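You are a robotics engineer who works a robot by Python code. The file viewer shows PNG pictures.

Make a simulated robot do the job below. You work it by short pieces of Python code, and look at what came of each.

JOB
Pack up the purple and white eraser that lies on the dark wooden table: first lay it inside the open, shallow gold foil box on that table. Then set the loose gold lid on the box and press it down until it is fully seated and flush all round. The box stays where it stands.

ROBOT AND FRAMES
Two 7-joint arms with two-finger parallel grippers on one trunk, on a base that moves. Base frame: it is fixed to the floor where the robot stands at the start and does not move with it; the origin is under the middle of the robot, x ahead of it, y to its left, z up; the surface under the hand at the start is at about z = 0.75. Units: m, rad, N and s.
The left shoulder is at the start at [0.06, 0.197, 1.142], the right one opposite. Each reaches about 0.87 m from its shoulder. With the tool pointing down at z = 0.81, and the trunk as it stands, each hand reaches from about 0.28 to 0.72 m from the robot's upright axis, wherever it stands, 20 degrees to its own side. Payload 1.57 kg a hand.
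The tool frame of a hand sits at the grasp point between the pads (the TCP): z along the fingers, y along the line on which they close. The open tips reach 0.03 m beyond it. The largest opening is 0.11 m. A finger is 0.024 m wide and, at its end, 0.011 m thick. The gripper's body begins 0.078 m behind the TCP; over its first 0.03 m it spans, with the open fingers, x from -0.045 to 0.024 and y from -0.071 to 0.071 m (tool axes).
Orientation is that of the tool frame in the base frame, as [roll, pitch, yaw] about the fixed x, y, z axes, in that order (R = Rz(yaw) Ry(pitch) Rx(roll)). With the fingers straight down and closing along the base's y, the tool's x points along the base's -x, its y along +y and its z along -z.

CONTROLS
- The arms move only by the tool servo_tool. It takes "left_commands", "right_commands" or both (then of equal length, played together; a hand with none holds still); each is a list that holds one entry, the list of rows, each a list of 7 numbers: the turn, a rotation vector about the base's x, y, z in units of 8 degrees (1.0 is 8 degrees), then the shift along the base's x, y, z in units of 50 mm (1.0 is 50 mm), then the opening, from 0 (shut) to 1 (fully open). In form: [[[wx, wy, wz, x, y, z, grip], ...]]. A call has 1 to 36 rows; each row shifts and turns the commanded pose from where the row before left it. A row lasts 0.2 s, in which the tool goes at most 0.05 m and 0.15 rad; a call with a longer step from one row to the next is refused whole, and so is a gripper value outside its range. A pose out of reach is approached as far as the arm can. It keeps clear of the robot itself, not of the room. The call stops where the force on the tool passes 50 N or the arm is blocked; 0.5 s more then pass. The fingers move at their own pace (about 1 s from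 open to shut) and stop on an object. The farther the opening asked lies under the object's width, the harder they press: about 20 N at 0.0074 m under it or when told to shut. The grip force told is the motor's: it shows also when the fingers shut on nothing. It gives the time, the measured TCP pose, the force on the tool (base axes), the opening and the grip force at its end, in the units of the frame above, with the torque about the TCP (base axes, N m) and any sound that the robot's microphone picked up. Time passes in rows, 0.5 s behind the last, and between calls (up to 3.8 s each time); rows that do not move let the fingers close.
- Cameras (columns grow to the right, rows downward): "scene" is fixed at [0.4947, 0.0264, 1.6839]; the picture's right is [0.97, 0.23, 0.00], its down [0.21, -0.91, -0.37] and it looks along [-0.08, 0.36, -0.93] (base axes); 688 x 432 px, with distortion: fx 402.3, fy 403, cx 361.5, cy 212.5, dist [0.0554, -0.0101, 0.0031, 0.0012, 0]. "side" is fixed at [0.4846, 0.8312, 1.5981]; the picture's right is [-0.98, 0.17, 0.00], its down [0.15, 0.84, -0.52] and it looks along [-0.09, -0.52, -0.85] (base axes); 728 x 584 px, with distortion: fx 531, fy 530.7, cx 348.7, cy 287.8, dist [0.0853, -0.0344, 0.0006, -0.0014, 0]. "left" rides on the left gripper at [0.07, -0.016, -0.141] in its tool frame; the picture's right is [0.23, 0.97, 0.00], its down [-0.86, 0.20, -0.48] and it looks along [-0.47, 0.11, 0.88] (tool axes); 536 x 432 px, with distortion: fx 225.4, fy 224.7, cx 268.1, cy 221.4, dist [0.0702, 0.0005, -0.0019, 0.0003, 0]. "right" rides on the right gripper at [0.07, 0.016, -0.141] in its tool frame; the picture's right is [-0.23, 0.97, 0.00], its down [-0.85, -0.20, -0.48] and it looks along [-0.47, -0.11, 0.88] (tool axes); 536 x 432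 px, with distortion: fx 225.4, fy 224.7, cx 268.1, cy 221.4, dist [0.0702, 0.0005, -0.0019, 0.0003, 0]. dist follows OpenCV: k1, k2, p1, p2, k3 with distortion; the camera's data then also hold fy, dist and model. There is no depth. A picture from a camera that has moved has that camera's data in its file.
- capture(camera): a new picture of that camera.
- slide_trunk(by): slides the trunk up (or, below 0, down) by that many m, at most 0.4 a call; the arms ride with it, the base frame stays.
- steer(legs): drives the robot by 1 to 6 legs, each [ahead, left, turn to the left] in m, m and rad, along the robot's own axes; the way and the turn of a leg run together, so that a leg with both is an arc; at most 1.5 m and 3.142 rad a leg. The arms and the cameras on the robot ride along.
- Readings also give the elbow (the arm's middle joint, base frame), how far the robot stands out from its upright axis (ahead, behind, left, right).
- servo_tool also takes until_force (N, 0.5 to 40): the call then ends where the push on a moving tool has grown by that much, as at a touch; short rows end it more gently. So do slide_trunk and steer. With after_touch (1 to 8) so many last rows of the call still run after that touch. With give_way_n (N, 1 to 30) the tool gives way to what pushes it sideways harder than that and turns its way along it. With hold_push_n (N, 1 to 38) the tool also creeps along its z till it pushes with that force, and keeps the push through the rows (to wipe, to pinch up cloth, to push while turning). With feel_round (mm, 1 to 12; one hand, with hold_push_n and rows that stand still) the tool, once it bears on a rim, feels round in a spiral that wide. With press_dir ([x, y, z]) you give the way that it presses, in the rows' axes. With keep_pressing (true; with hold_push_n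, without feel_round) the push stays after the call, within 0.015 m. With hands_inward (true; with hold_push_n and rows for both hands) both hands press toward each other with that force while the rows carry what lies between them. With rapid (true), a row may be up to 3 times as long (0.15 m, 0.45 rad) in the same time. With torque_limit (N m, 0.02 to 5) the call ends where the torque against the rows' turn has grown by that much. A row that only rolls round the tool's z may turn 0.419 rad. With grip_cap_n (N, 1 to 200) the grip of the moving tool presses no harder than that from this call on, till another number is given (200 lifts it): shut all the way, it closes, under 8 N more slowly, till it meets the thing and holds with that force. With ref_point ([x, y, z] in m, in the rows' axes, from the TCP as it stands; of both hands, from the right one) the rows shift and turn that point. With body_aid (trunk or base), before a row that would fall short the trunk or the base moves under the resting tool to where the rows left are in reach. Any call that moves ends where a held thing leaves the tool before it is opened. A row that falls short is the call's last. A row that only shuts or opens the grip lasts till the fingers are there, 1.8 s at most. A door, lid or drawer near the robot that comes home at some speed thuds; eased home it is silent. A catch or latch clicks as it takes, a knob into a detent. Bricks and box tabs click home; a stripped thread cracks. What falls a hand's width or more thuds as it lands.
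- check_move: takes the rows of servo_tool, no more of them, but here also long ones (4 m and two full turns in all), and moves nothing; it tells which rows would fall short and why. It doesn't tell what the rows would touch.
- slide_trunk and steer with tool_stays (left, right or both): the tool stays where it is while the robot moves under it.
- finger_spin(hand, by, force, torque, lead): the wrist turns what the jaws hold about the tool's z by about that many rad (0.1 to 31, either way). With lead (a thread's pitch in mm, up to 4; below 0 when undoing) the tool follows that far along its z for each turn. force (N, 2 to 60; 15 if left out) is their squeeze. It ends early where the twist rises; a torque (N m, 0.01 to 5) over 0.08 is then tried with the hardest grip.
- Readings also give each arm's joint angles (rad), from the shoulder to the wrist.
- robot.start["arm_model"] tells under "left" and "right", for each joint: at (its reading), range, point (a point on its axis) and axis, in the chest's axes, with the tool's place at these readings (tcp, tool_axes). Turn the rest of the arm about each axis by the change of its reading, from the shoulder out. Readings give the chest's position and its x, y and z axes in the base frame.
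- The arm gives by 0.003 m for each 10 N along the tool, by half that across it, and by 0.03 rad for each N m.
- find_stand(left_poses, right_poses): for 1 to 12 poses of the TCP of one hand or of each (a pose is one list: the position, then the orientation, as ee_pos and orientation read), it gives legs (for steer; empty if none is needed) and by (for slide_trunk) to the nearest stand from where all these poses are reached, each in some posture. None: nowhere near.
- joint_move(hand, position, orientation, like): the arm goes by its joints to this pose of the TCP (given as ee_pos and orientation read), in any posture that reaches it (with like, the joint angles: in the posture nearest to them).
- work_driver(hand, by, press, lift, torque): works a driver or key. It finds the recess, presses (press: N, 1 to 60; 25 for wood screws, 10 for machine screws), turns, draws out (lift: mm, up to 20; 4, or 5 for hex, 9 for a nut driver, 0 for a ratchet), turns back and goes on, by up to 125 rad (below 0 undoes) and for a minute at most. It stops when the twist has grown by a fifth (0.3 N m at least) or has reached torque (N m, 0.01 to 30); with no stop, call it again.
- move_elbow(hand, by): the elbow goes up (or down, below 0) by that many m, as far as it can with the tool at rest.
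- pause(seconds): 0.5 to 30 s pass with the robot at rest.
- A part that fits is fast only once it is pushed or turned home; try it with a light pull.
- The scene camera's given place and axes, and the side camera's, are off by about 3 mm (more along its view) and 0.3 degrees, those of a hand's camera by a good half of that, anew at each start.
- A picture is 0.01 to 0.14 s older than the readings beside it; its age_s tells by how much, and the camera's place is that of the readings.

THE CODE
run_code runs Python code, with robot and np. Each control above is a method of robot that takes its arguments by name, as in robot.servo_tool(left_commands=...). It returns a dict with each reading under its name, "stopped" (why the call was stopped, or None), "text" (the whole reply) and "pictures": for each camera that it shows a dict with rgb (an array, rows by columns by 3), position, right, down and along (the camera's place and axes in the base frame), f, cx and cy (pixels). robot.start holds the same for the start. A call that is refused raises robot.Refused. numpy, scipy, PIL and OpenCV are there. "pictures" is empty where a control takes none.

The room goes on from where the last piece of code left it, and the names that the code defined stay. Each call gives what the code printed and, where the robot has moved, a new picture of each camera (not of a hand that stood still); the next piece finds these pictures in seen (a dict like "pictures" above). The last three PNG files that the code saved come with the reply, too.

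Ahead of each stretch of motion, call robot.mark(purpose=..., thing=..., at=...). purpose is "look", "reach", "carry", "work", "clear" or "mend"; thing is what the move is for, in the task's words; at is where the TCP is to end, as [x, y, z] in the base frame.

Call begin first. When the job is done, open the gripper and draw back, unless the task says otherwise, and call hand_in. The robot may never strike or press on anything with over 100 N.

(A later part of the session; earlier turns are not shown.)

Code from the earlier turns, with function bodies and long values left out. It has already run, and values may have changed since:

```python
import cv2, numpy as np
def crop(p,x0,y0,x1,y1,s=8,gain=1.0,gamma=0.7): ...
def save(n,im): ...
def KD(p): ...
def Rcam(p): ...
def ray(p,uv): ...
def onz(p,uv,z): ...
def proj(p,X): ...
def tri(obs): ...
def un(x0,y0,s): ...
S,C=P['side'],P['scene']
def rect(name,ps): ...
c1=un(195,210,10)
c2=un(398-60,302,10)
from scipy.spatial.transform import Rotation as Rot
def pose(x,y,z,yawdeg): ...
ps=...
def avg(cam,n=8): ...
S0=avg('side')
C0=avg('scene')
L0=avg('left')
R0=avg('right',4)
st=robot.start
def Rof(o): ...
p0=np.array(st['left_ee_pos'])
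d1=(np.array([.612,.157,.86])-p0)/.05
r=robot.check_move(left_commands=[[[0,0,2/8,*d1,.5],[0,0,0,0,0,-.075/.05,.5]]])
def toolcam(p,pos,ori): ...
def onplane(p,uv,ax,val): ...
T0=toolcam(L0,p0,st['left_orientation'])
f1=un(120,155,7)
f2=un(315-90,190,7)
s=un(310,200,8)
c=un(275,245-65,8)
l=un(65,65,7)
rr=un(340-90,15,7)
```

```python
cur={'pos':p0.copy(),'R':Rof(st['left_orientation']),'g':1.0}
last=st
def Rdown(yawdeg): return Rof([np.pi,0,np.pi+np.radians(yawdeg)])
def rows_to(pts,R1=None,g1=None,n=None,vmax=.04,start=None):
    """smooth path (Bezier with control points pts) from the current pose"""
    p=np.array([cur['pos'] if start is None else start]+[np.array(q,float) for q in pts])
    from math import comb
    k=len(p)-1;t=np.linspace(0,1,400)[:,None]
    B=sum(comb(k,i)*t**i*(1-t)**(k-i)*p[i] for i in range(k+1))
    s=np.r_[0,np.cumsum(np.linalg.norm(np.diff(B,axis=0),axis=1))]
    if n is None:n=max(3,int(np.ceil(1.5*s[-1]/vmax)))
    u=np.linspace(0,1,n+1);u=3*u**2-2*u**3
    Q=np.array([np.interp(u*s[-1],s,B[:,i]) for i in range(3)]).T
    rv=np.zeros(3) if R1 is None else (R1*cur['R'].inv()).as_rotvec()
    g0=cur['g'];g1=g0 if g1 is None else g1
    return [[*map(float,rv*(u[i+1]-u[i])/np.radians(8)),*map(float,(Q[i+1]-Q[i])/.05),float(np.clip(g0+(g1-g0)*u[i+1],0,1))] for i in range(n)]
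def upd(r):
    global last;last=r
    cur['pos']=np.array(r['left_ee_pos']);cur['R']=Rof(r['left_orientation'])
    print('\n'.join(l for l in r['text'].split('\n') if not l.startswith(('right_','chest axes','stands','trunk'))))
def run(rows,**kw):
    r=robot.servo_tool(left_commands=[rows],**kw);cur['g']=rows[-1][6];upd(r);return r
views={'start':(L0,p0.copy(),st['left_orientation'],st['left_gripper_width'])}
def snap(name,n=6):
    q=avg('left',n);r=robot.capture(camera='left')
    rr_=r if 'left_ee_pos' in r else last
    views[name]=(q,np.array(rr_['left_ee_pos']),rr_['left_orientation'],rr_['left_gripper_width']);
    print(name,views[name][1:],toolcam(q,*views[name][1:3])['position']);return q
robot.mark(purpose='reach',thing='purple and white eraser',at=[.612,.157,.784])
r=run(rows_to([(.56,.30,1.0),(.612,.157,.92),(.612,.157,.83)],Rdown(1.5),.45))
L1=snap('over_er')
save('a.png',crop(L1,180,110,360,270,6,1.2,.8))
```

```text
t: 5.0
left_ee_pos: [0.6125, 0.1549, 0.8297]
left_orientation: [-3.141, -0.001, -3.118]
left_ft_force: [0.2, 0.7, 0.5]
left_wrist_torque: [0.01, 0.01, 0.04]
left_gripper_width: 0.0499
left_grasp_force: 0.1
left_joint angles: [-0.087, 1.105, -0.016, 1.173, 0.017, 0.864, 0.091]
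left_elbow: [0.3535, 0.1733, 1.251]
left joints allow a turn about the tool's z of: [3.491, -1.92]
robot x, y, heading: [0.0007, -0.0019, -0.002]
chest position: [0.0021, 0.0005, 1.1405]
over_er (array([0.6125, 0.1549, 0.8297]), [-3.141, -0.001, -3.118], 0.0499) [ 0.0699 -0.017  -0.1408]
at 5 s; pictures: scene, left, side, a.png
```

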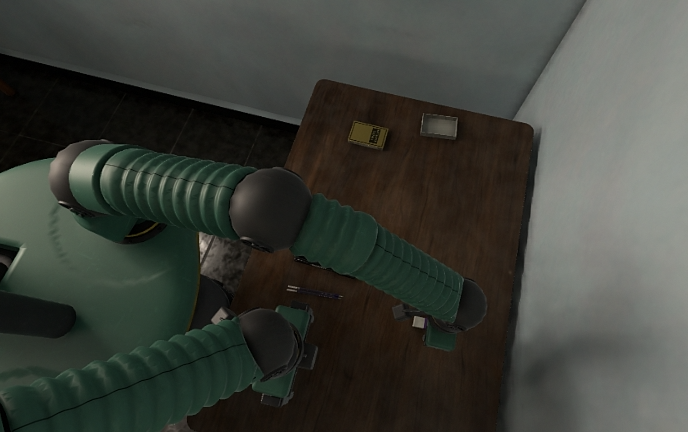

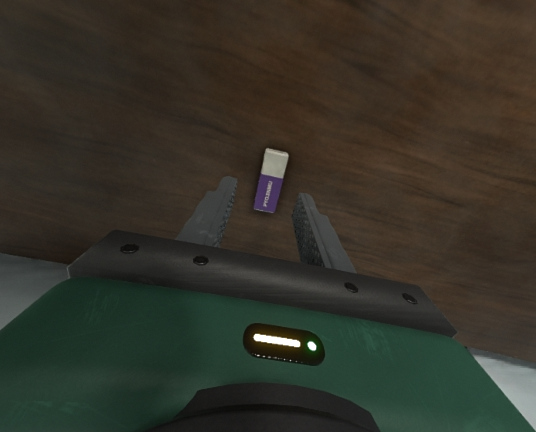

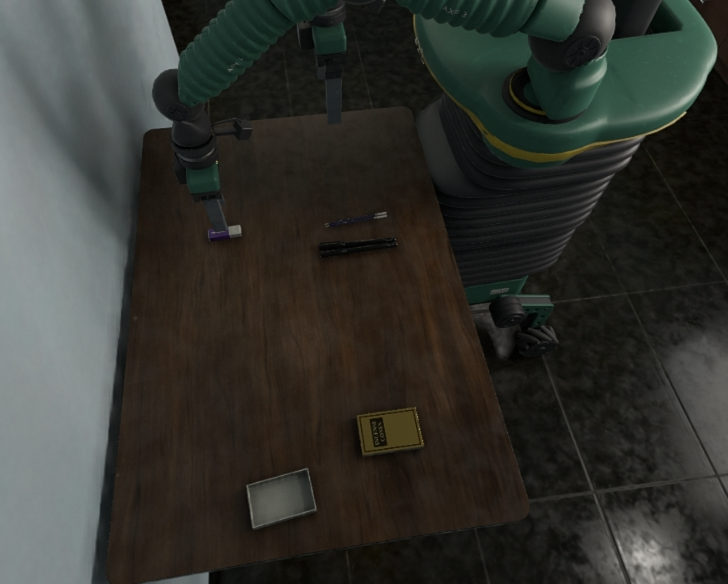

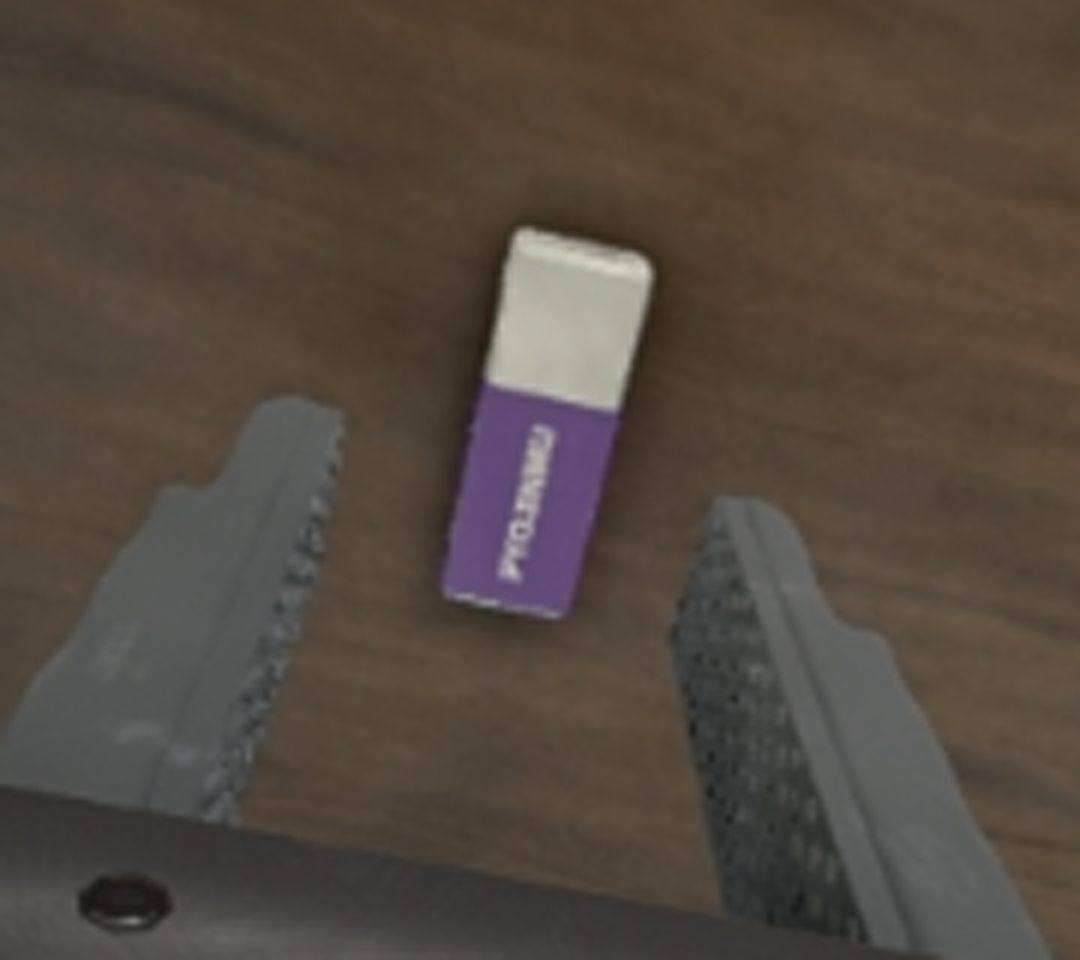

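```python
print(L0['position'],L1['position'],L1['right'],L1['down'],L1['along'])
T1=toolcam(L1,*views['over_er'][1:3]);print(T1['right'],T1['down'],T1['along'])
u=un(180,110,6)
print('pad tips',onplane(T1,u(343,411),0,.012),onplane(T1,u(718,498),0,.012))
print('pad tips',onplane(T1,u(343,411),2,.03),onplane(T1,u(718,498),2,.03),onplane(T1,u(670,640),2,.03))
ec=[u(512,250),u(441,596),u(567,621),u(652,283)]
for z in(.76,.7668):
    X=np.array([onz(L1,q,z) for q in ec]);print(z,X,X.mean(0),np.linalg.norm(X-np.roll(X,1,0),axis=1),np.degrees(np.arctan2(*((X[1]+X[2]-X[0]-X[3])[[1,0]]))))
for q,s_,c_ in zip(ec,[c1(452,147),c1(132,190),c1(143,280),c1(465,232)],[c2(742,243),c2(1035,300),c2(1048,198),c2(765,138)]):
    print(tri([(L1,q),(S0,s_)]))
S1=avg('side',5)
im=crop(S1,175,150,265,255,9,1.5,.6).copy()
R=cur['R'].as_matrix()
for X in[(.012,.035,.03),(-.012,.035,.03),(.012,-.025,.03)]:
    q=proj(S1,cur['pos']+R@np.array(X))[0];cv2.circle(im,(int((q[0]-175+.5)*9),int((q[1]-150+.5)*9)),3,(255,0,0),-1)
save('a.png',im)
```

```text
[0.2401 0.4536 1.1857] [0.5432 0.1363 0.9706] [-0.2489  0.9685  0.0012] [0.8518 0.2182 0.4763] [ 0.461   0.1196 -0.8793]
[ 0.226   0.9741 -0.0016] [-0.8562  0.1978 -0.4773] [-0.4646  0.1092  0.8788]
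pad tips [ 0.012  -0.0281  0.0285] [0.012  0.0219 0.0269]
pad tips [ 0.0115 -0.0282  0.03  ] [0.0109 0.0226 0.03  ] [-0.0111  0.0223  0.03  ]
0.76 [[0.5844 0.1442 0.76  ]
 [0.6432 0.1463 0.76  ]
 [0.6425 0.1685 0.76  ]
 [0.5838 0.166  0.76  ]] [0.6135 0.1563 0.76  ] [0.0218 0.0589 0.0222 0.0587] 2.2522639405049754
0.7668 [[0.5831 0.1439 0.7668]
 [0.64   0.146  0.7668]
 [0.6393 0.1675 0.7668]
 [0.5825 0.1651 0.7668]] [0.6112 0.1556 0.7668] [0.0211 0.057  0.0215 0.0568] 2.252263940504964
(array([0.583 , 0.1441, 0.7645]), [np.float64(0.0005608137301332301), np.float64(0.0005608137301333401)])
(array([0.6428, 0.1456, 0.7646]), [np.float64(0.0016942876676430132), np.float64(0.0016942876676430206)])
(array([0.642 , 0.1676, 0.7642]), [np.float64(0.0014037863181492604), np.float64(0.0014037863181491856)])
(array([0.5822, 0.1654, 0.7643]), [np.float64(0.0007814295297070042), np.float64(0.0007814295297069529)])
at 5 s; pictures: a.png
```

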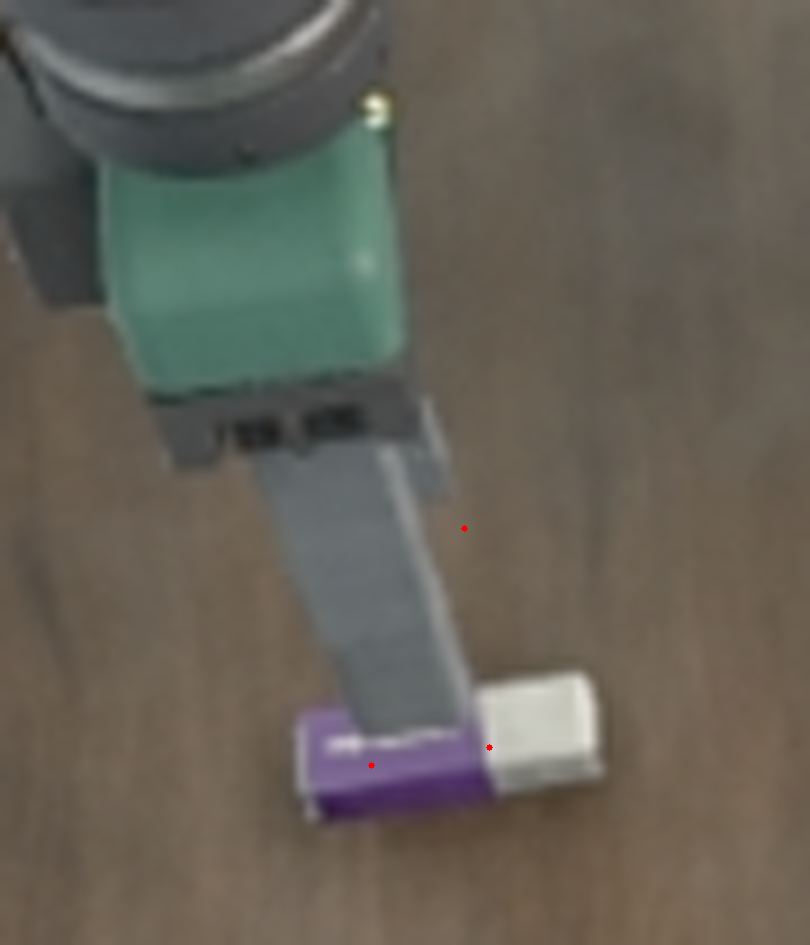

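```python
robot.mark(purpose='reach',thing='purple and white eraser',at=[.6135,.159,.782])
r=run(rows_to([(.6135,.159,.81),(.6135,.159,.782)],Rdown(2.2),.33,n=6),until_force=5)
L2=snap('at_er')
save('a.png',crop(L2,180,110,360,270,6,1.2,.8))
print(L2['position'])
```

```text
t: 7.4
left_ee_pos: [0.6117, 0.1593, 0.783]
left_orientation: [3.141, 0.003, -3.102]
left_ft_force: [0.0, 0.8, -0.1]
left_wrist_torque: [0.02, -0.01, -0.01]
left_gripper_width: 0.0371
left_grasp_force: 0.0
left_joint angles: [-0.08, 1.206, -0.019, 1.133, 0.023, 0.798, 0.098]
left_elbow: [0.3625, 0.1748, 1.2185]
left joints allow a turn about the tool's z of: [3.491, -1.745]
robot x, y, heading: [0.0007, -0.0019, -0.002]
chest position: [0.0021, 0.0005, 1.1405]
at_er (array([0.6117, 0.1593, 0.783 ]), [3.141, 0.003, -3.102], 0.0371) [ 0.0696 -0.0171 -0.1425]
[0.5424 0.1394 0.9253]
at 7 s; pictures: scene, left, side, a.png
```

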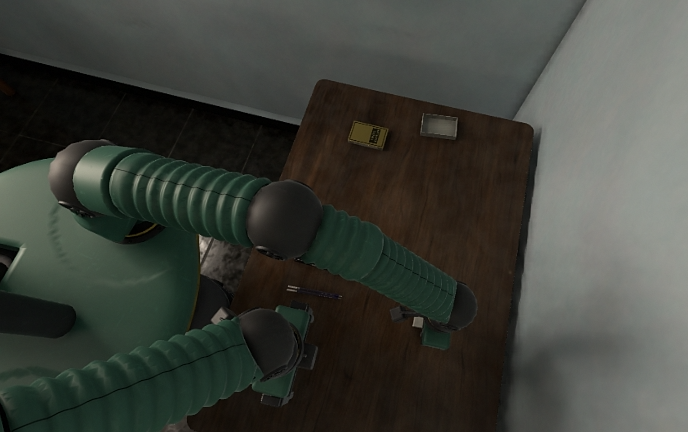

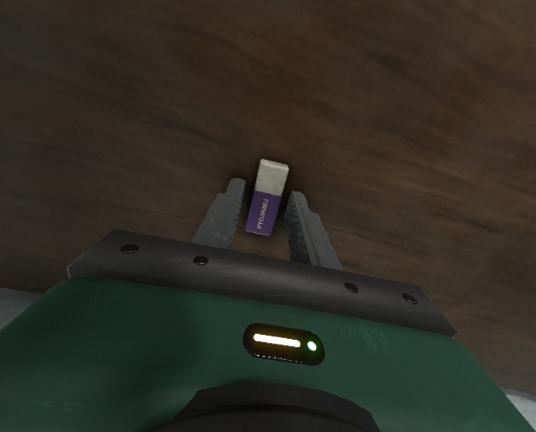

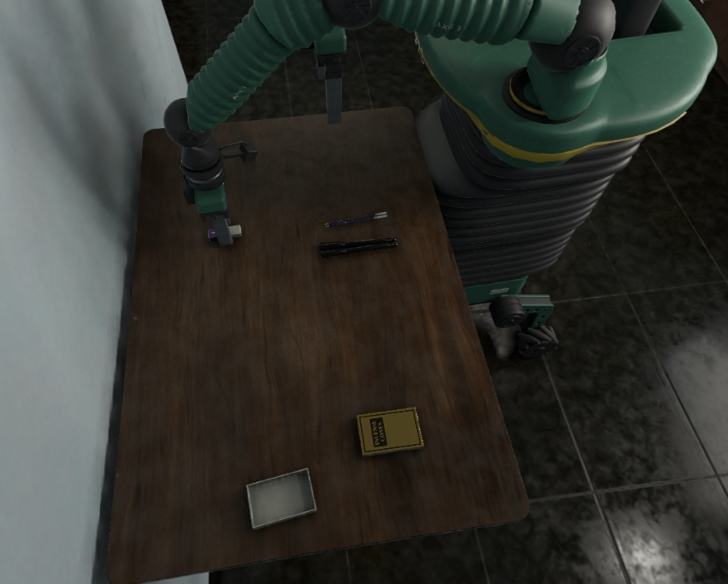

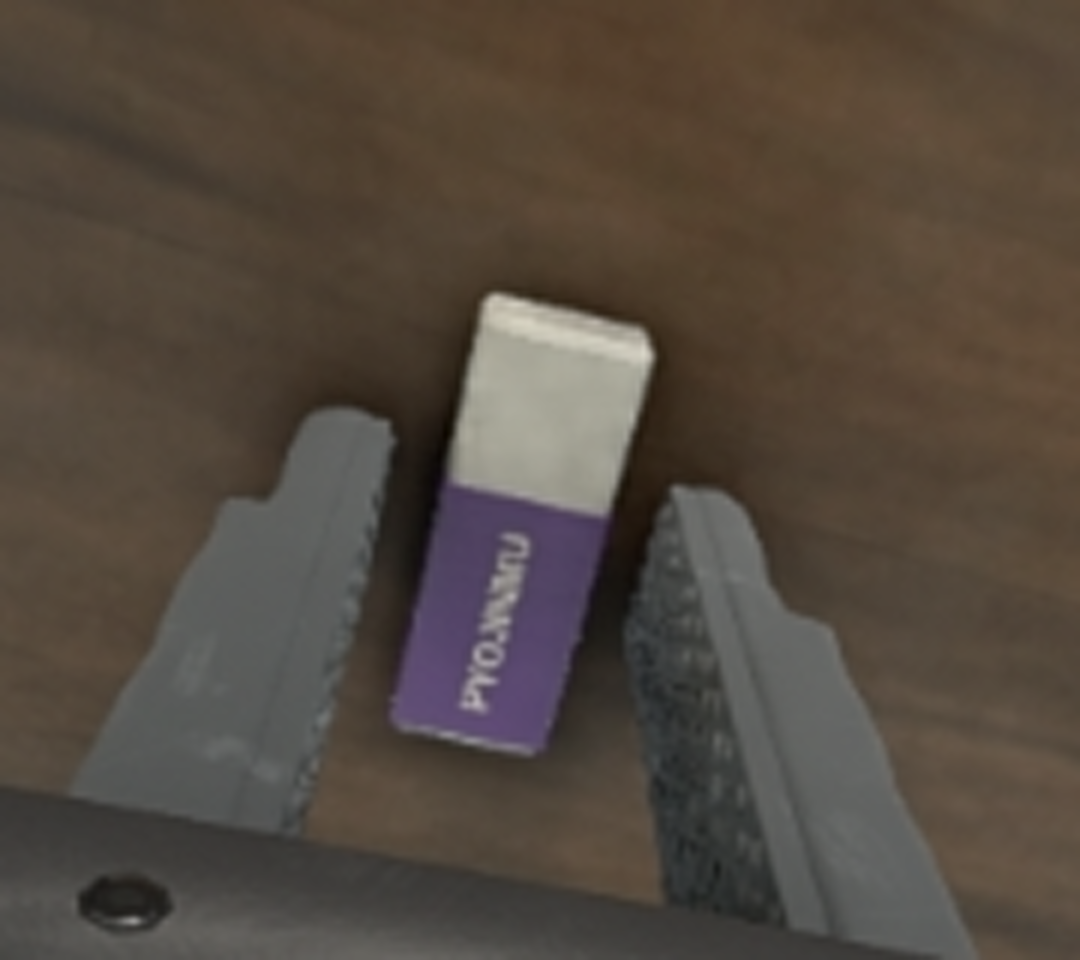

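```python
from scipy.optimize import least_squares, minimize
from scipy.ndimage import map_coordinates, gaussian_filter
def ortho(p,x0,x1,y0,y1,z,res=.001):
    xs=np.arange(x0,x1,res);ys=np.arange(y0,y1,res)
    X,Y=np.meshgrid(xs,ys,indexing='ij');uv=proj(p,np.c_[X.ravel(),Y.ravel(),np.full(X.size,z)]).reshape(*X.shape,2).astype(np.float32)
    return cv2.remap(p['rgb'].astype(np.float32),uv[...,0],uv[...,1],cv2.INTER_CUBIC)
def hp(im,s0=1.5,s1=8):
    g=np.log(np.clip(im.mean(2),3,None));return (gaussian_filter(g,s0)-gaussian_filter(g,s1)).astype(np.float32)
ims=[ortho(p,.45,.65,0,.35,.748) for p in(L0,L1,L2,S0,C0)]
save('a.png',np.vstack([np.hstack([(np.clip(i/255*2,0,1)**.7*255),np.clip(128+hp(i)*1500,0,255)[...,None].repeat(3,2)]) for i in ims]).astype(np.uint8))
m=np.ones(ims[0].shape[:2],np.uint8);m[110:,80:240]=0;m[:25]=0;m[170:]=0
for a_,b_ in[(1,2),(3,2),(4,2),(3,1),(4,1),(0,1),(0,2)]:
    W=np.eye(2,3,dtype=np.float32);mm=m.copy()
    if a_==0: mm[:,170:]=0
    try:
        cc,W=cv2.findTransformECC(hp(ims[a_]),hp(ims[b_]),W,cv2.MOTION_AFFINE,(3,200,1e-6),mm,3);print(a_,b_,round(cc,2),W.ravel())
    except Exception as e:print(a_,b_,'fail')
e2=[u(481,322),u(388,728),u(542,759),u(653,366)]
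for z in(.76,):
    X=np.array([onz(L2,q,z) for q in e2]);print(z,X.mean(0),np.linalg.norm(X-np.roll(X,1,0),axis=1))
```

```text
1 2 fail
3 2 fail
4 2 fail
3 1 fail
4 1 fail
0 1 fail
0 2 fail
0.76 [0.6143 0.1567 0.76  ] [0.0218 0.0596 0.0226 0.0592]
at 7 s; pictures: a.png
```

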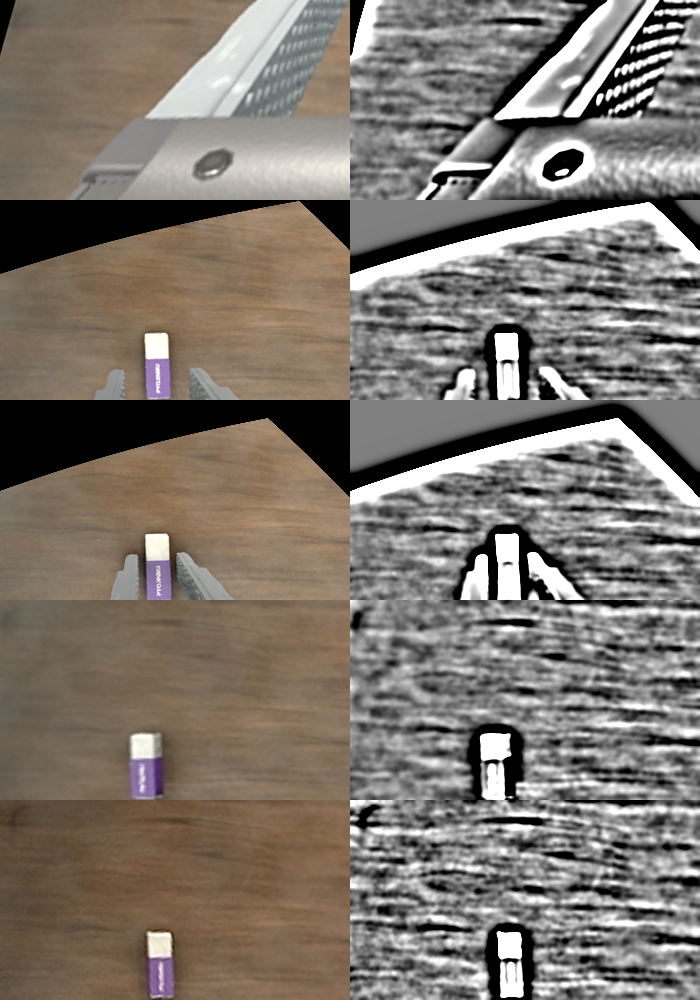

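```python
from scipy.ndimage import binary_erosion
def handmask(w):
    m=np.ones((432,536),np.uint8)
    cv2.fillPoly(m,[np.array([(0,432),(0,345),(35,290),(35,255),(100,222),(430,280),(462,330),(536,385),(536,432)])],0)
    for sg in(-1,1):
        X=[(x,sg*(w/2+t)-.003,z) for x in(-.014,.014) for t in(-.002,.02) for z in(-.078,.034)]
        cv2.fillConvexPoly(m,cv2.convexHull(proj(T1,np.array(X)).astype(np.int32)),0)
    return m
def omask(p,m,*a):
    q=dict(p);q['rgb']=m.astype(np.float32);return ortho(q,*a)>.9
def hpm(im,m,s0=1.5,s1=8):
    g=np.log(np.clip(im.mean(2),3,None))*m;m=m.astype(float)
    return gaussian_filter(g,s0)/np.maximum(gaussian_filter(m,s0),1e-3)-gaussian_filter(g,s1)/np.maximum(gaussian_filter(m,s1),1e-3)
reg=(.45,.75,-.05,.40,.748)
base=np.ones((300,450),bool)[:len(np.arange(.45,.75,.001))]
def simfit(pa,ma,pb,mb,reg,excl):
    A=ortho(pa,*reg);B=ortho(pb,*reg)
    MA=omask(pa,ma,*reg);MB=omask(pb,mb,*reg)
    for x0,x1,y0,y1 in excl:
        sl=np.s_[max(0,int((x0-reg[0])*1e3)):max(0,int((x1-reg[0])*1e3)),max(0,int((y0-reg[2])*1e3)):max(0,int((y1-reg[2])*1e3))];MA[sl]=0;MB[sl]=0
    a=hpm(A,MA);b=hpm(B,MB);M=binary_erosion(MA,iterations=3)&binary_erosion(MB,iterations=8)
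    I,J=np.nonzero(M);c=(pa['position'][:2]-[reg[0],reg[2]])*1e3
    def f(v):
        s=1+v[2]/100;t=v[3]/100
        i=c[0]+v[0]+s*((I-c[0])-t*(J-c[1]));j=c[1]+v[1]+s*(t*(I-c[0])+(J-c[1]))
        return -np.corrcoef(a[I,J],map_coordinates(b,[i,j],order=1))[0,1]
    best=min((minimize(f,[0,y,0,0],method='Powell') for y in(0,)),key=lambda r:r.fun)
    return best.x,-best.fun
one=lambda p:np.ones(p['rgb'].shape[:2])
for nm,p,w in(('L1',L1,.05),('L2',L2,.037)):
    for nb,pb in(('C',C0),('S',S0)):
        v,cc=simfit(p,handmask(w),pb,one(pb),reg,[(.57,.66,.125,.19)]);print(nm,nb,v,cc,'table z',p['position'][2]-(p['position'][2]-.748)*(1+v[2]/100))
```

```text
L1 C [-1.3628  2.3839  2.8018 -0.146 ] 0.9603575581135065 table z 0.7417630867571936
L1 S [ 0.1143 -4.9265  2.3971 -0.0694] 0.9583599353001343 table z 0.7426639694444269
L2 C [-1.8284  2.0266  2.2602 -0.0966] 0.9670229770405288 table z 0.7439926706624771
L2 S [-0.3484 -5.3611  1.8859 -0.0125] 0.9651132619476385 table z 0.74465627272629
at 7 s; pictures: none, as the robot has not moved
```

```python
S2=avg('side',8)
sc=16
im=np.hstack([crop(S0,202,212,248,252,sc,1.5,.6),crop(S2,202,212,248,252,sc,1.5,.6)])
save('a.png',im)
for nm,p,w,reg_ in(('L0',L0,.11,(.23,.6,0,.72,.748)),('R0',R0,.11,(.2,.42,-.13,.35,.748))):
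    for nb,pb in(('C',C0),('S',S2)):
        mk=handmask(w) if nm=='L0' else handmask(w)[:,::-1]
        mb=one(pb)
        if nb=='C': mb[300:,:325]=0;mb[:145,:345]=0
        v,cc=simfit(p,mk,pb,mb,reg_,[(.57,.66,.125,.19),(.27,.45,.14,.25),(.31,.45,.54,.66),(.49,.62,.61,.73)]);print(nm,nb,v,cc,'table z',p['position'][2]-(p['position'][2]-.748)*(1+v[2]/100))
```

```text
L0 C [-5.6492  7.1355  2.3444 -0.1188] 0.9503301487158764 table z 0.7377384532235343
L0 S [-2.5126 -1.6971  1.7878 -0.1098] 0.9594537308382076 table z 0.7401745979068024
R0 C [-5.3906 -1.4662  1.4243 -0.3163] 0.9560341343820389 table z 0.7428270249148179
R0 S [-2.6192 -8.505   1.4515 -0.2226] 0.7668888396432085 table z 0.742728233988198
at 7 s; pictures: a.png
```

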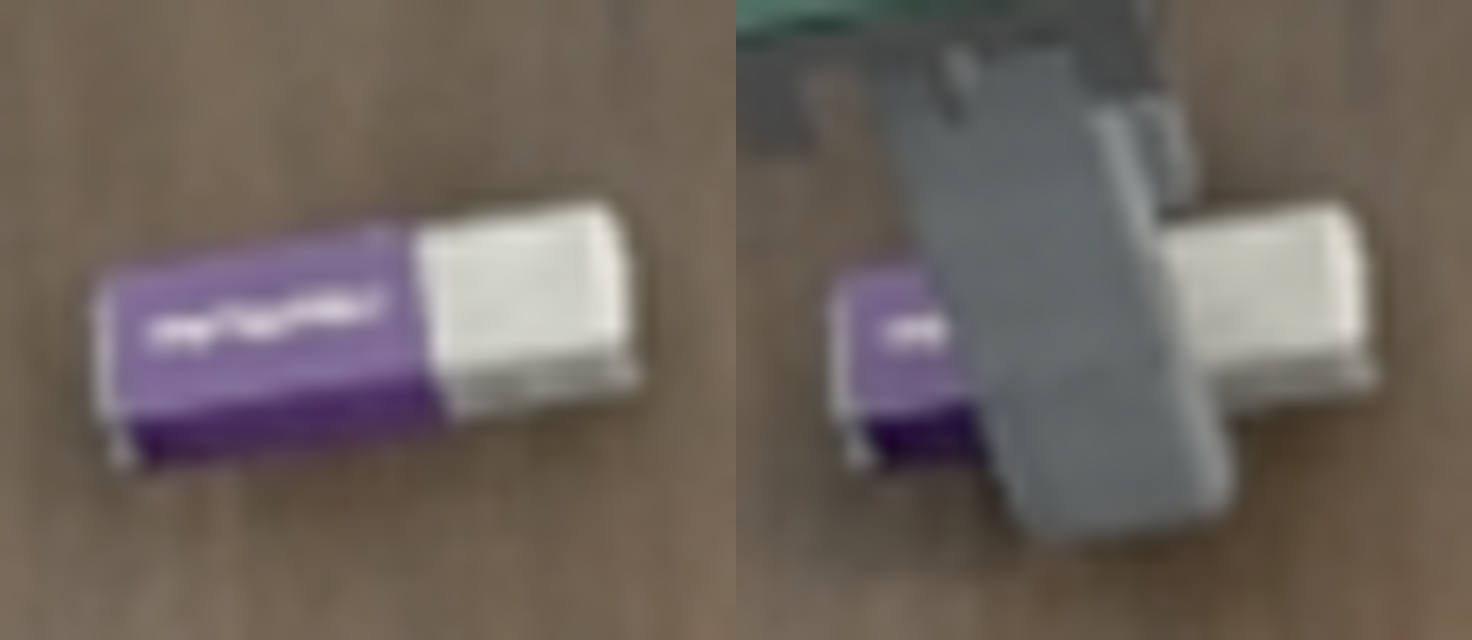

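```python
r=run([[0,0,0,.02,.01,-.04,.28],[0,0,0,0,0,0,0],[0,0,0,0,0,0,0]],grip_cap_n=12)
L3=snap('grip_er',3)
z_pick=cur['pos'][2]
if 0.018<r['left_gripper_width']<0.026:
    robot.mark(purpose='carry',thing='purple and white eraser',at=[.555,.668,.784])
    r=run(rows_to([(.613,.159,.85),(.60,.22,.85),(.555,.368,.85)],Rdown(5)))
    L4=snap('carry_er',3)
    save('a.png',np.hstack([crop(L3,200,130,340,260,5,1.2,.8),crop(L4,200,130,340,260,5,1.2,.8)]))
```

```text
t: 8.8
left_ee_pos: [0.6135, 0.1593, 0.7811]
left_orientation: [-3.139, -0.002, -3.102]
left_ft_force: [-1.4, 0.0, 0.2]
left_mean force: [0.15, -0.2, -0.08]
left_wrist_torque: [0.0, 0.02, 0.02]
left_gripper_width: 0.0211
left_grasp_force: 11.4
left_joint angles: [-0.077, 1.222, -0.017, 1.108, 0.023, 0.81, 0.096]
left_elbow: [0.3621, 0.1736, 1.2121]
left joints allow a turn about the tool's z of: [3.491, -1.745]
robot x, y, heading: [0.0007, -0.0019, -0.002]
chest position: [0.0021, 0.0005, 1.1405]
grip_er (array([0.6135, 0.1593, 0.7811]), [-3.139, -0.002, -3.102], 0.0211) [ 0.0682 -0.0166 -0.1419]
t: 10.8
left_ee_pos: [0.5721, 0.3066, 0.8525]
left_orientation: [-3.141, 0.005, -3.066]
left_ft_force: [0.4, 0.6, 0.4]
left_wrist_torque: [0.01, 0.01, 0.03]
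left_gripper_width: 0.0001
left_grasp_force: 0.1
left_joint angles: [0.202, 0.962, -0.016, 1.388, 0.021, 0.785, -0.148]
left_elbow: [0.3307, 0.253, 1.2892]
left joints allow a turn about the tool's z of: [3.491, -3.665]
robot x, y, heading: [0.0007, -0.0019, -0.002]
chest position: [0.002, 0.001, 1.1405]
stopped in row 7 (left hand): the held thing left the tool; the commanded pose is now the measured one
carry_er (array([0.5721, 0.3066, 0.8525]), [-3.141, 0.005, -3.066], 0.0001) [ 0.069  -0.0168 -0.1398]
at 11 s; pictures: scene, left, side, a.png
```

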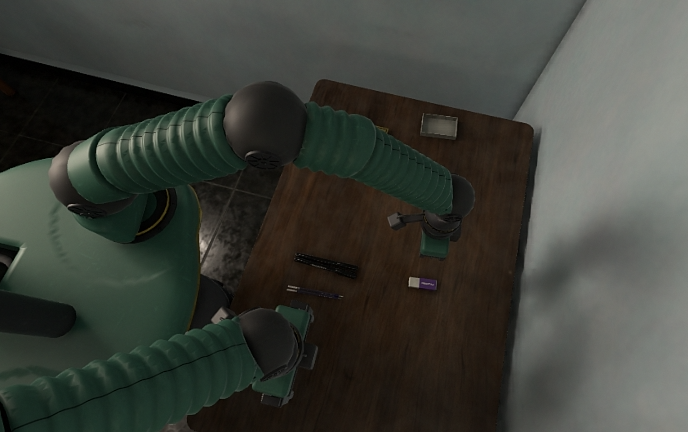

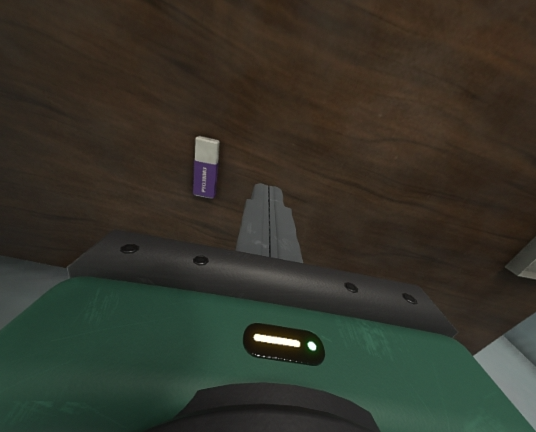

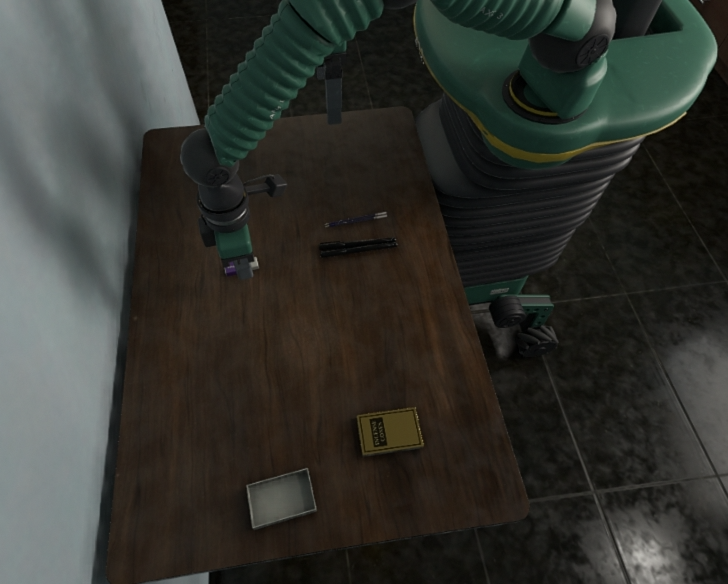

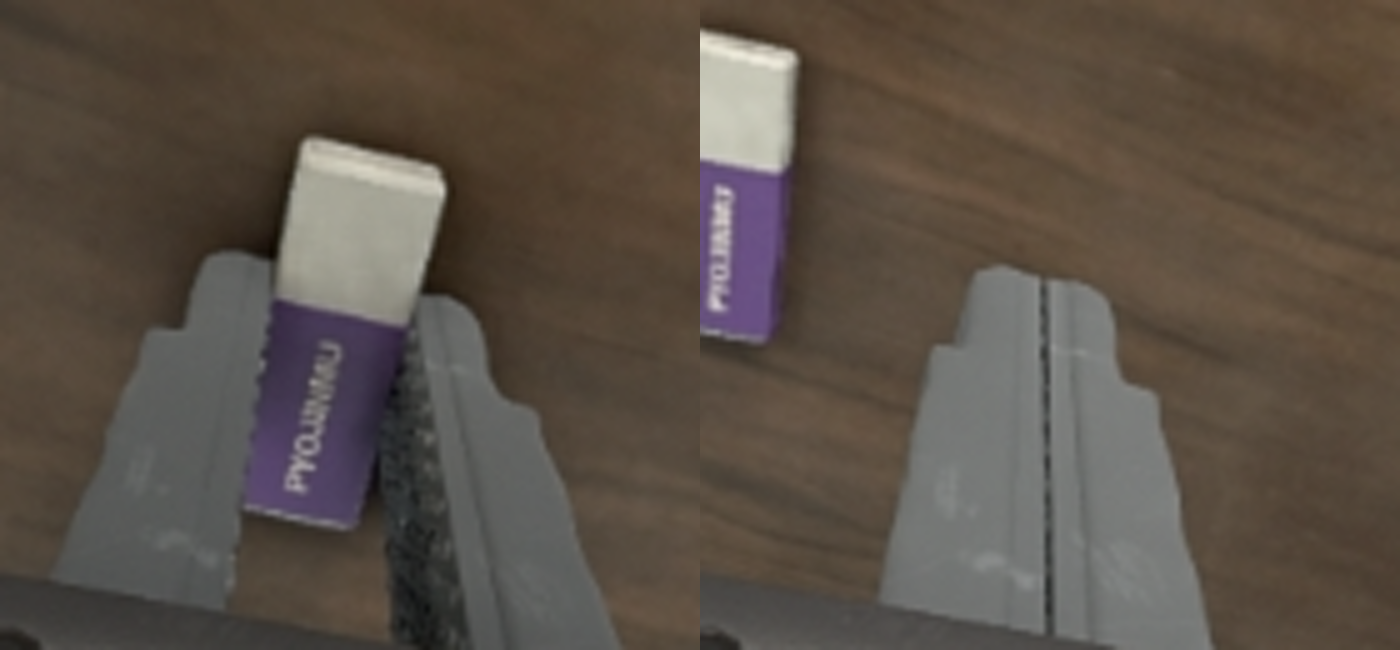

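```python
L4=snap('after_drop',6);C4=avg('scene',6)
save('a.png',crop(L4,170,120,250,210,10,1.2,.8))
reg=(.42,.72,.0,.55,.743)
ex=[(.57,.66,.125,.19),(.54,.64,.21,.29),(.27,.45,.14,.25)]
for nb,pb,mb in(('C',C0,one(C0)),('S',S2,one(S2)),('L1',L1,handmask(.05)),('L2',L2,handmask(.037)),('L0',L0,handmask(.11))):
    v,cc=simfit(L4,handmask(0),pb,mb,reg,ex);print(nb,pb['position'],v,cc)
print(L4['position'])
```

```text
after_drop (array([0.5721, 0.3066, 0.8525]), [-3.141, 0.005, -3.066], 0.0001) [ 0.069  -0.0168 -0.1398]
C [0.4947 0.0264 1.6839] [-2.3412  6.4503  1.1927 -0.2085] 0.9643711598588082
S [0.4846 0.8312 1.5981] [-0.3892 -5.6487  0.5515 -0.0184] 0.6706973584107281
L1 [0.5432 0.1363 0.9706] [-0.934   1.672  -0.0239 -0.1162] 0.9729591347436197
L2 [0.5424 0.1394 0.9253] [-0.6712  3.6794  0.9867 -0.2027] 0.9694861070522887
L0 [0.2401 0.4536 1.1857] [ 0.325   0.2315 -0.5613  0.0404] 0.9746519275597546
[0.5039 0.2847 0.992 ]
at 11 s; pictures: a.png
```

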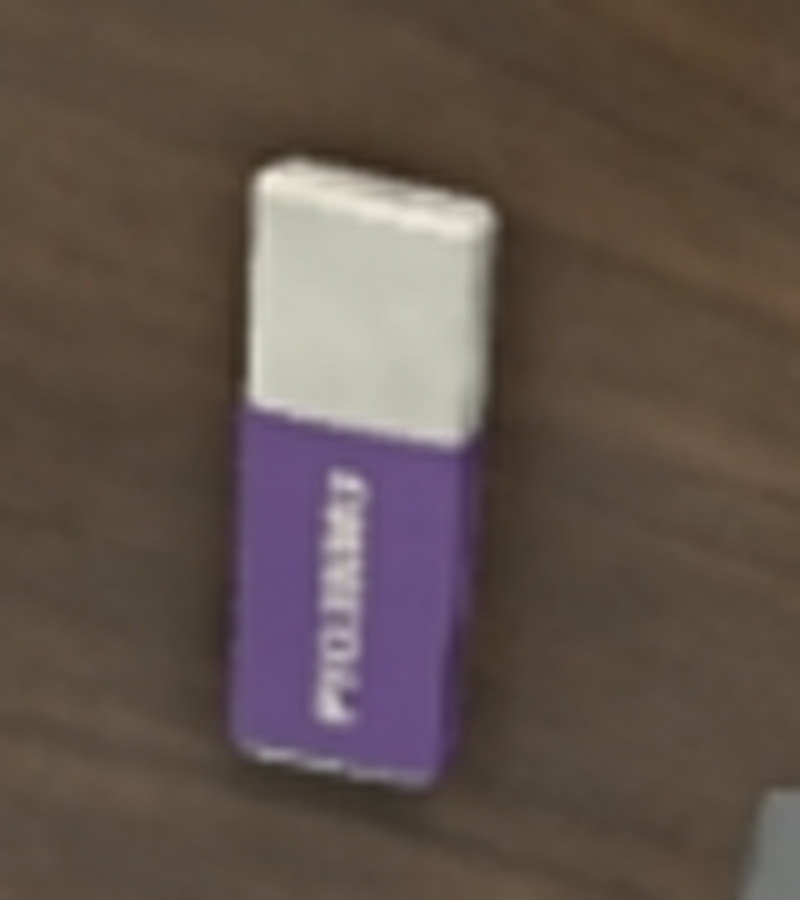

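```python
u=un(170,120,10);e=[u(252,175),u(229,755),u(433,790),u(478,228)]
X=np.array([onz(L4,q,.755) for q in e]);yaw=np.degrees(np.arctan2(*((X[1]+X[2]-X[0]-X[3])[[1,0]])))
print(X.mean(0),np.linalg.norm(X-np.roll(X,1,0),axis=1),yaw)
ex_,ey_=X.mean(0)[:2]+[0,.0045]
robot.mark(purpose='mend',thing='purple and white eraser',at=[ex_,ey_,.774])
rows=rows_to([(ex_,ey_,.85),(ex_,ey_,.83),(ex_,ey_,.795)],Rdown(yaw),.36,n=7)
for i,rw in enumerate(rows): rw[6]=min(.36,.12*(i+1))
r=run(rows)
L5=snap('over_er2',3)
r=run([[0,0,0,0,0,-.08,.36]]*4+[[0,0,0,0,0,-.025,.36]]*10+[[0,0,0,0,0,.025,.36]],until_force=2.5,after_touch=1)
L6=snap('at_er2',4)
save('a.png',np.hstack([crop(L5,200,130,340,260,5,1.2,.8),crop(L6,200,130,340,260,5,1.2,.8)]))
```

```text
[0.5891 0.2402 0.755 ] [0.0219 0.0622 0.0225 0.0615] 6.068940512536943
t: 12.5
left_ee_pos: [0.5891, 0.2453, 0.7943]
left_orientation: [-3.139, -0.003, -3.029]
left_ft_force: [-0.2, 0.4, -0.1]
left_wrist_torque: [-0.02, -0.01, 0.01]
left_gripper_width: 0.0398
left_grasp_force: 0.1
left_joint angles: [0.077, 1.121, -0.024, 1.283, 0.037, 0.74, -0.002]
left_elbow: [0.3524, 0.222, 1.2496]
left joints allow a turn about the tool's z of: [3.491, -2.967]
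robot x, y, heading: [0.0007, -0.0019, -0.002]
chest position: [0.002, 0.0009, 1.1405]
over_er2 (array([0.5891, 0.2453, 0.7943]), [-3.139, -0.003, -3.029], 0.0398) [ 0.0699 -0.0162 -0.1409]
t: 14.6
left_ee_pos: [0.5893, 0.2454, 0.7821]
left_orientation: [-3.139, -0.001, -3.029]
left_ft_force: [0.2, 0.1, -0.6]
left_wrist_torque: [-0.02, 0.0, 0.01]
left_gripper_width: 0.0398
left_grasp_force: 0.1
left_joint angles: [0.075, 1.152, -0.024, 1.265, 0.037, 0.723, -0.002]
left_elbow: [0.3549, 0.2205, 1.2373]
left joints allow a turn about the tool's z of: [3.491, -2.967]
a touch in row 6; it went on from row 15
robot x, y, heading: [0.0007, -0.0019, -0.002]
chest position: [0.002, 0.0009, 1.1405]
at_er2 (array([0.5893, 0.2454, 0.7821]), [-3.139, -0.001, -3.029], 0.0398) [ 0.0682 -0.0172 -0.14  ]
at 15 s; pictures: scene, left, side, a.png
```

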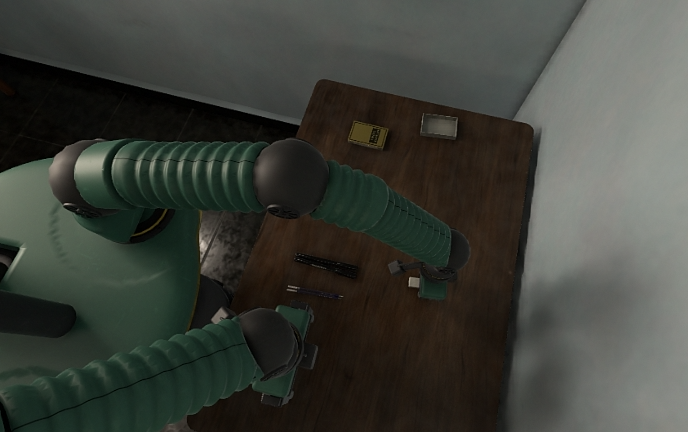

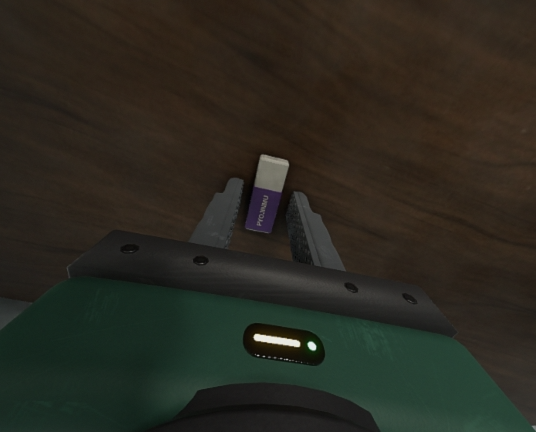

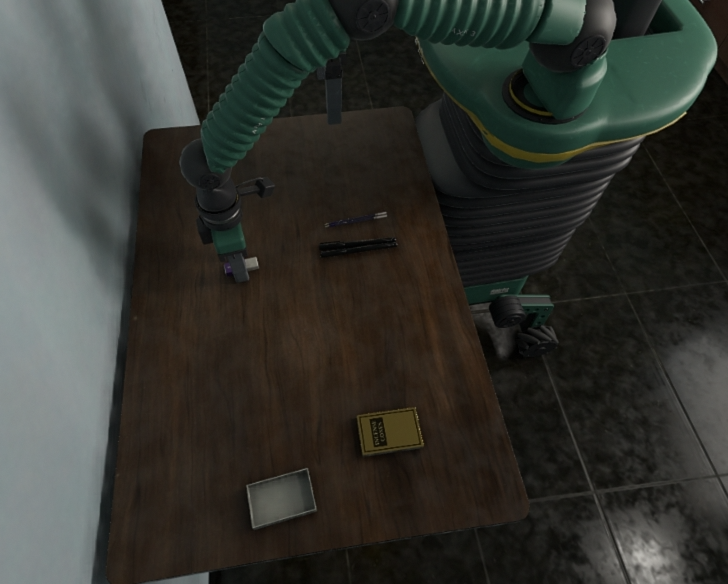

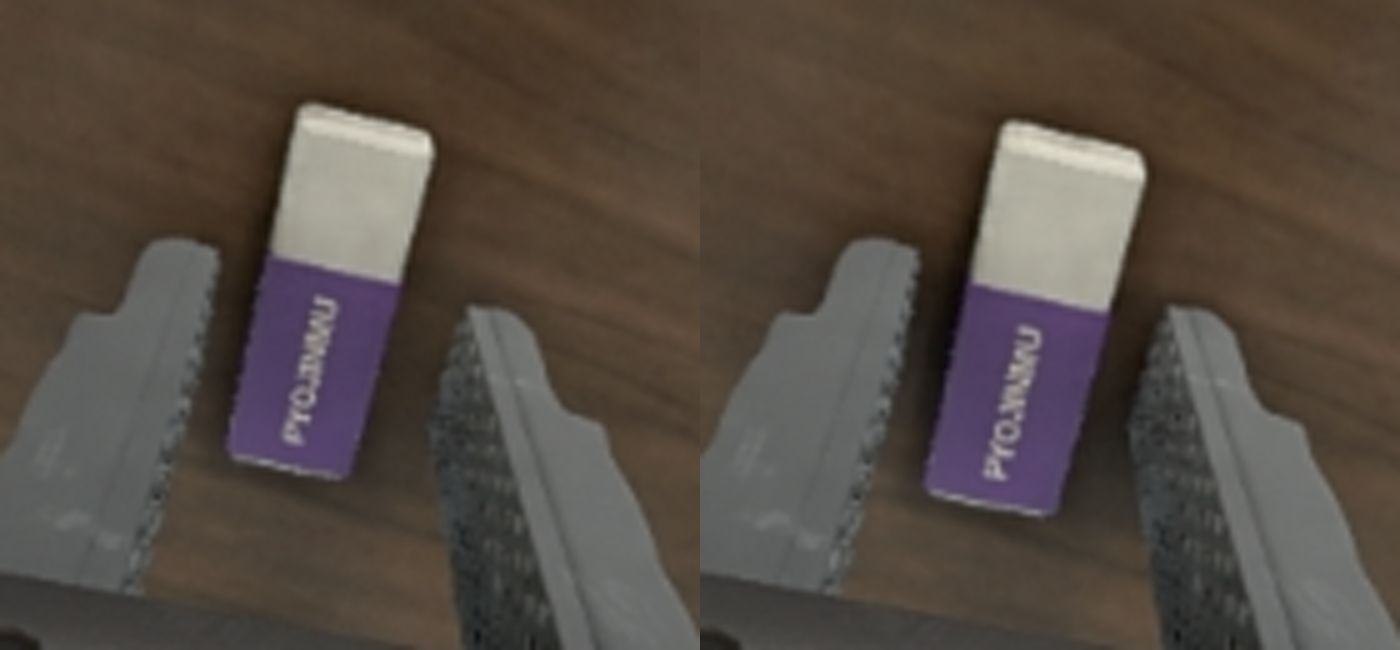

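```python
S6=avg('side',8)
save('a.png',np.hstack([crop(L3,235,170,305,245,11,1.6,.7),crop(L6,245,170,315,245,11,1.6,.7)]))
save('b.png',crop(S6,215,245,267,292,16,1.8,.6))
reg=(.45,.75,.0,.50,.750)
ex=[(.57,.66,.125,.19),(.54,.64,.21,.29),(.27,.45,.14,.25)]
for nm,p,w in(('L5',L5,.04),('L6',L6,.04)):
    v,cc=simfit(p,handmask(w),C0,one(C0),reg,ex);print(nm,p['position'],v,cc,'h',(p['position'][2]-.75)*(1+v[2]/100))
```

```text
L5 [0.5218 0.2218 0.9355] [-1.906   2.8905  3.4687 -0.2385] 0.9625397376121795 h 0.1919343489405667
L6 [0.5236 0.221  0.9222] [-3.3432  2.3765  3.6489 -0.1258] 0.9640727732900152 h 0.17848348900067726
at 15 s; pictures: a.png, b.png
```

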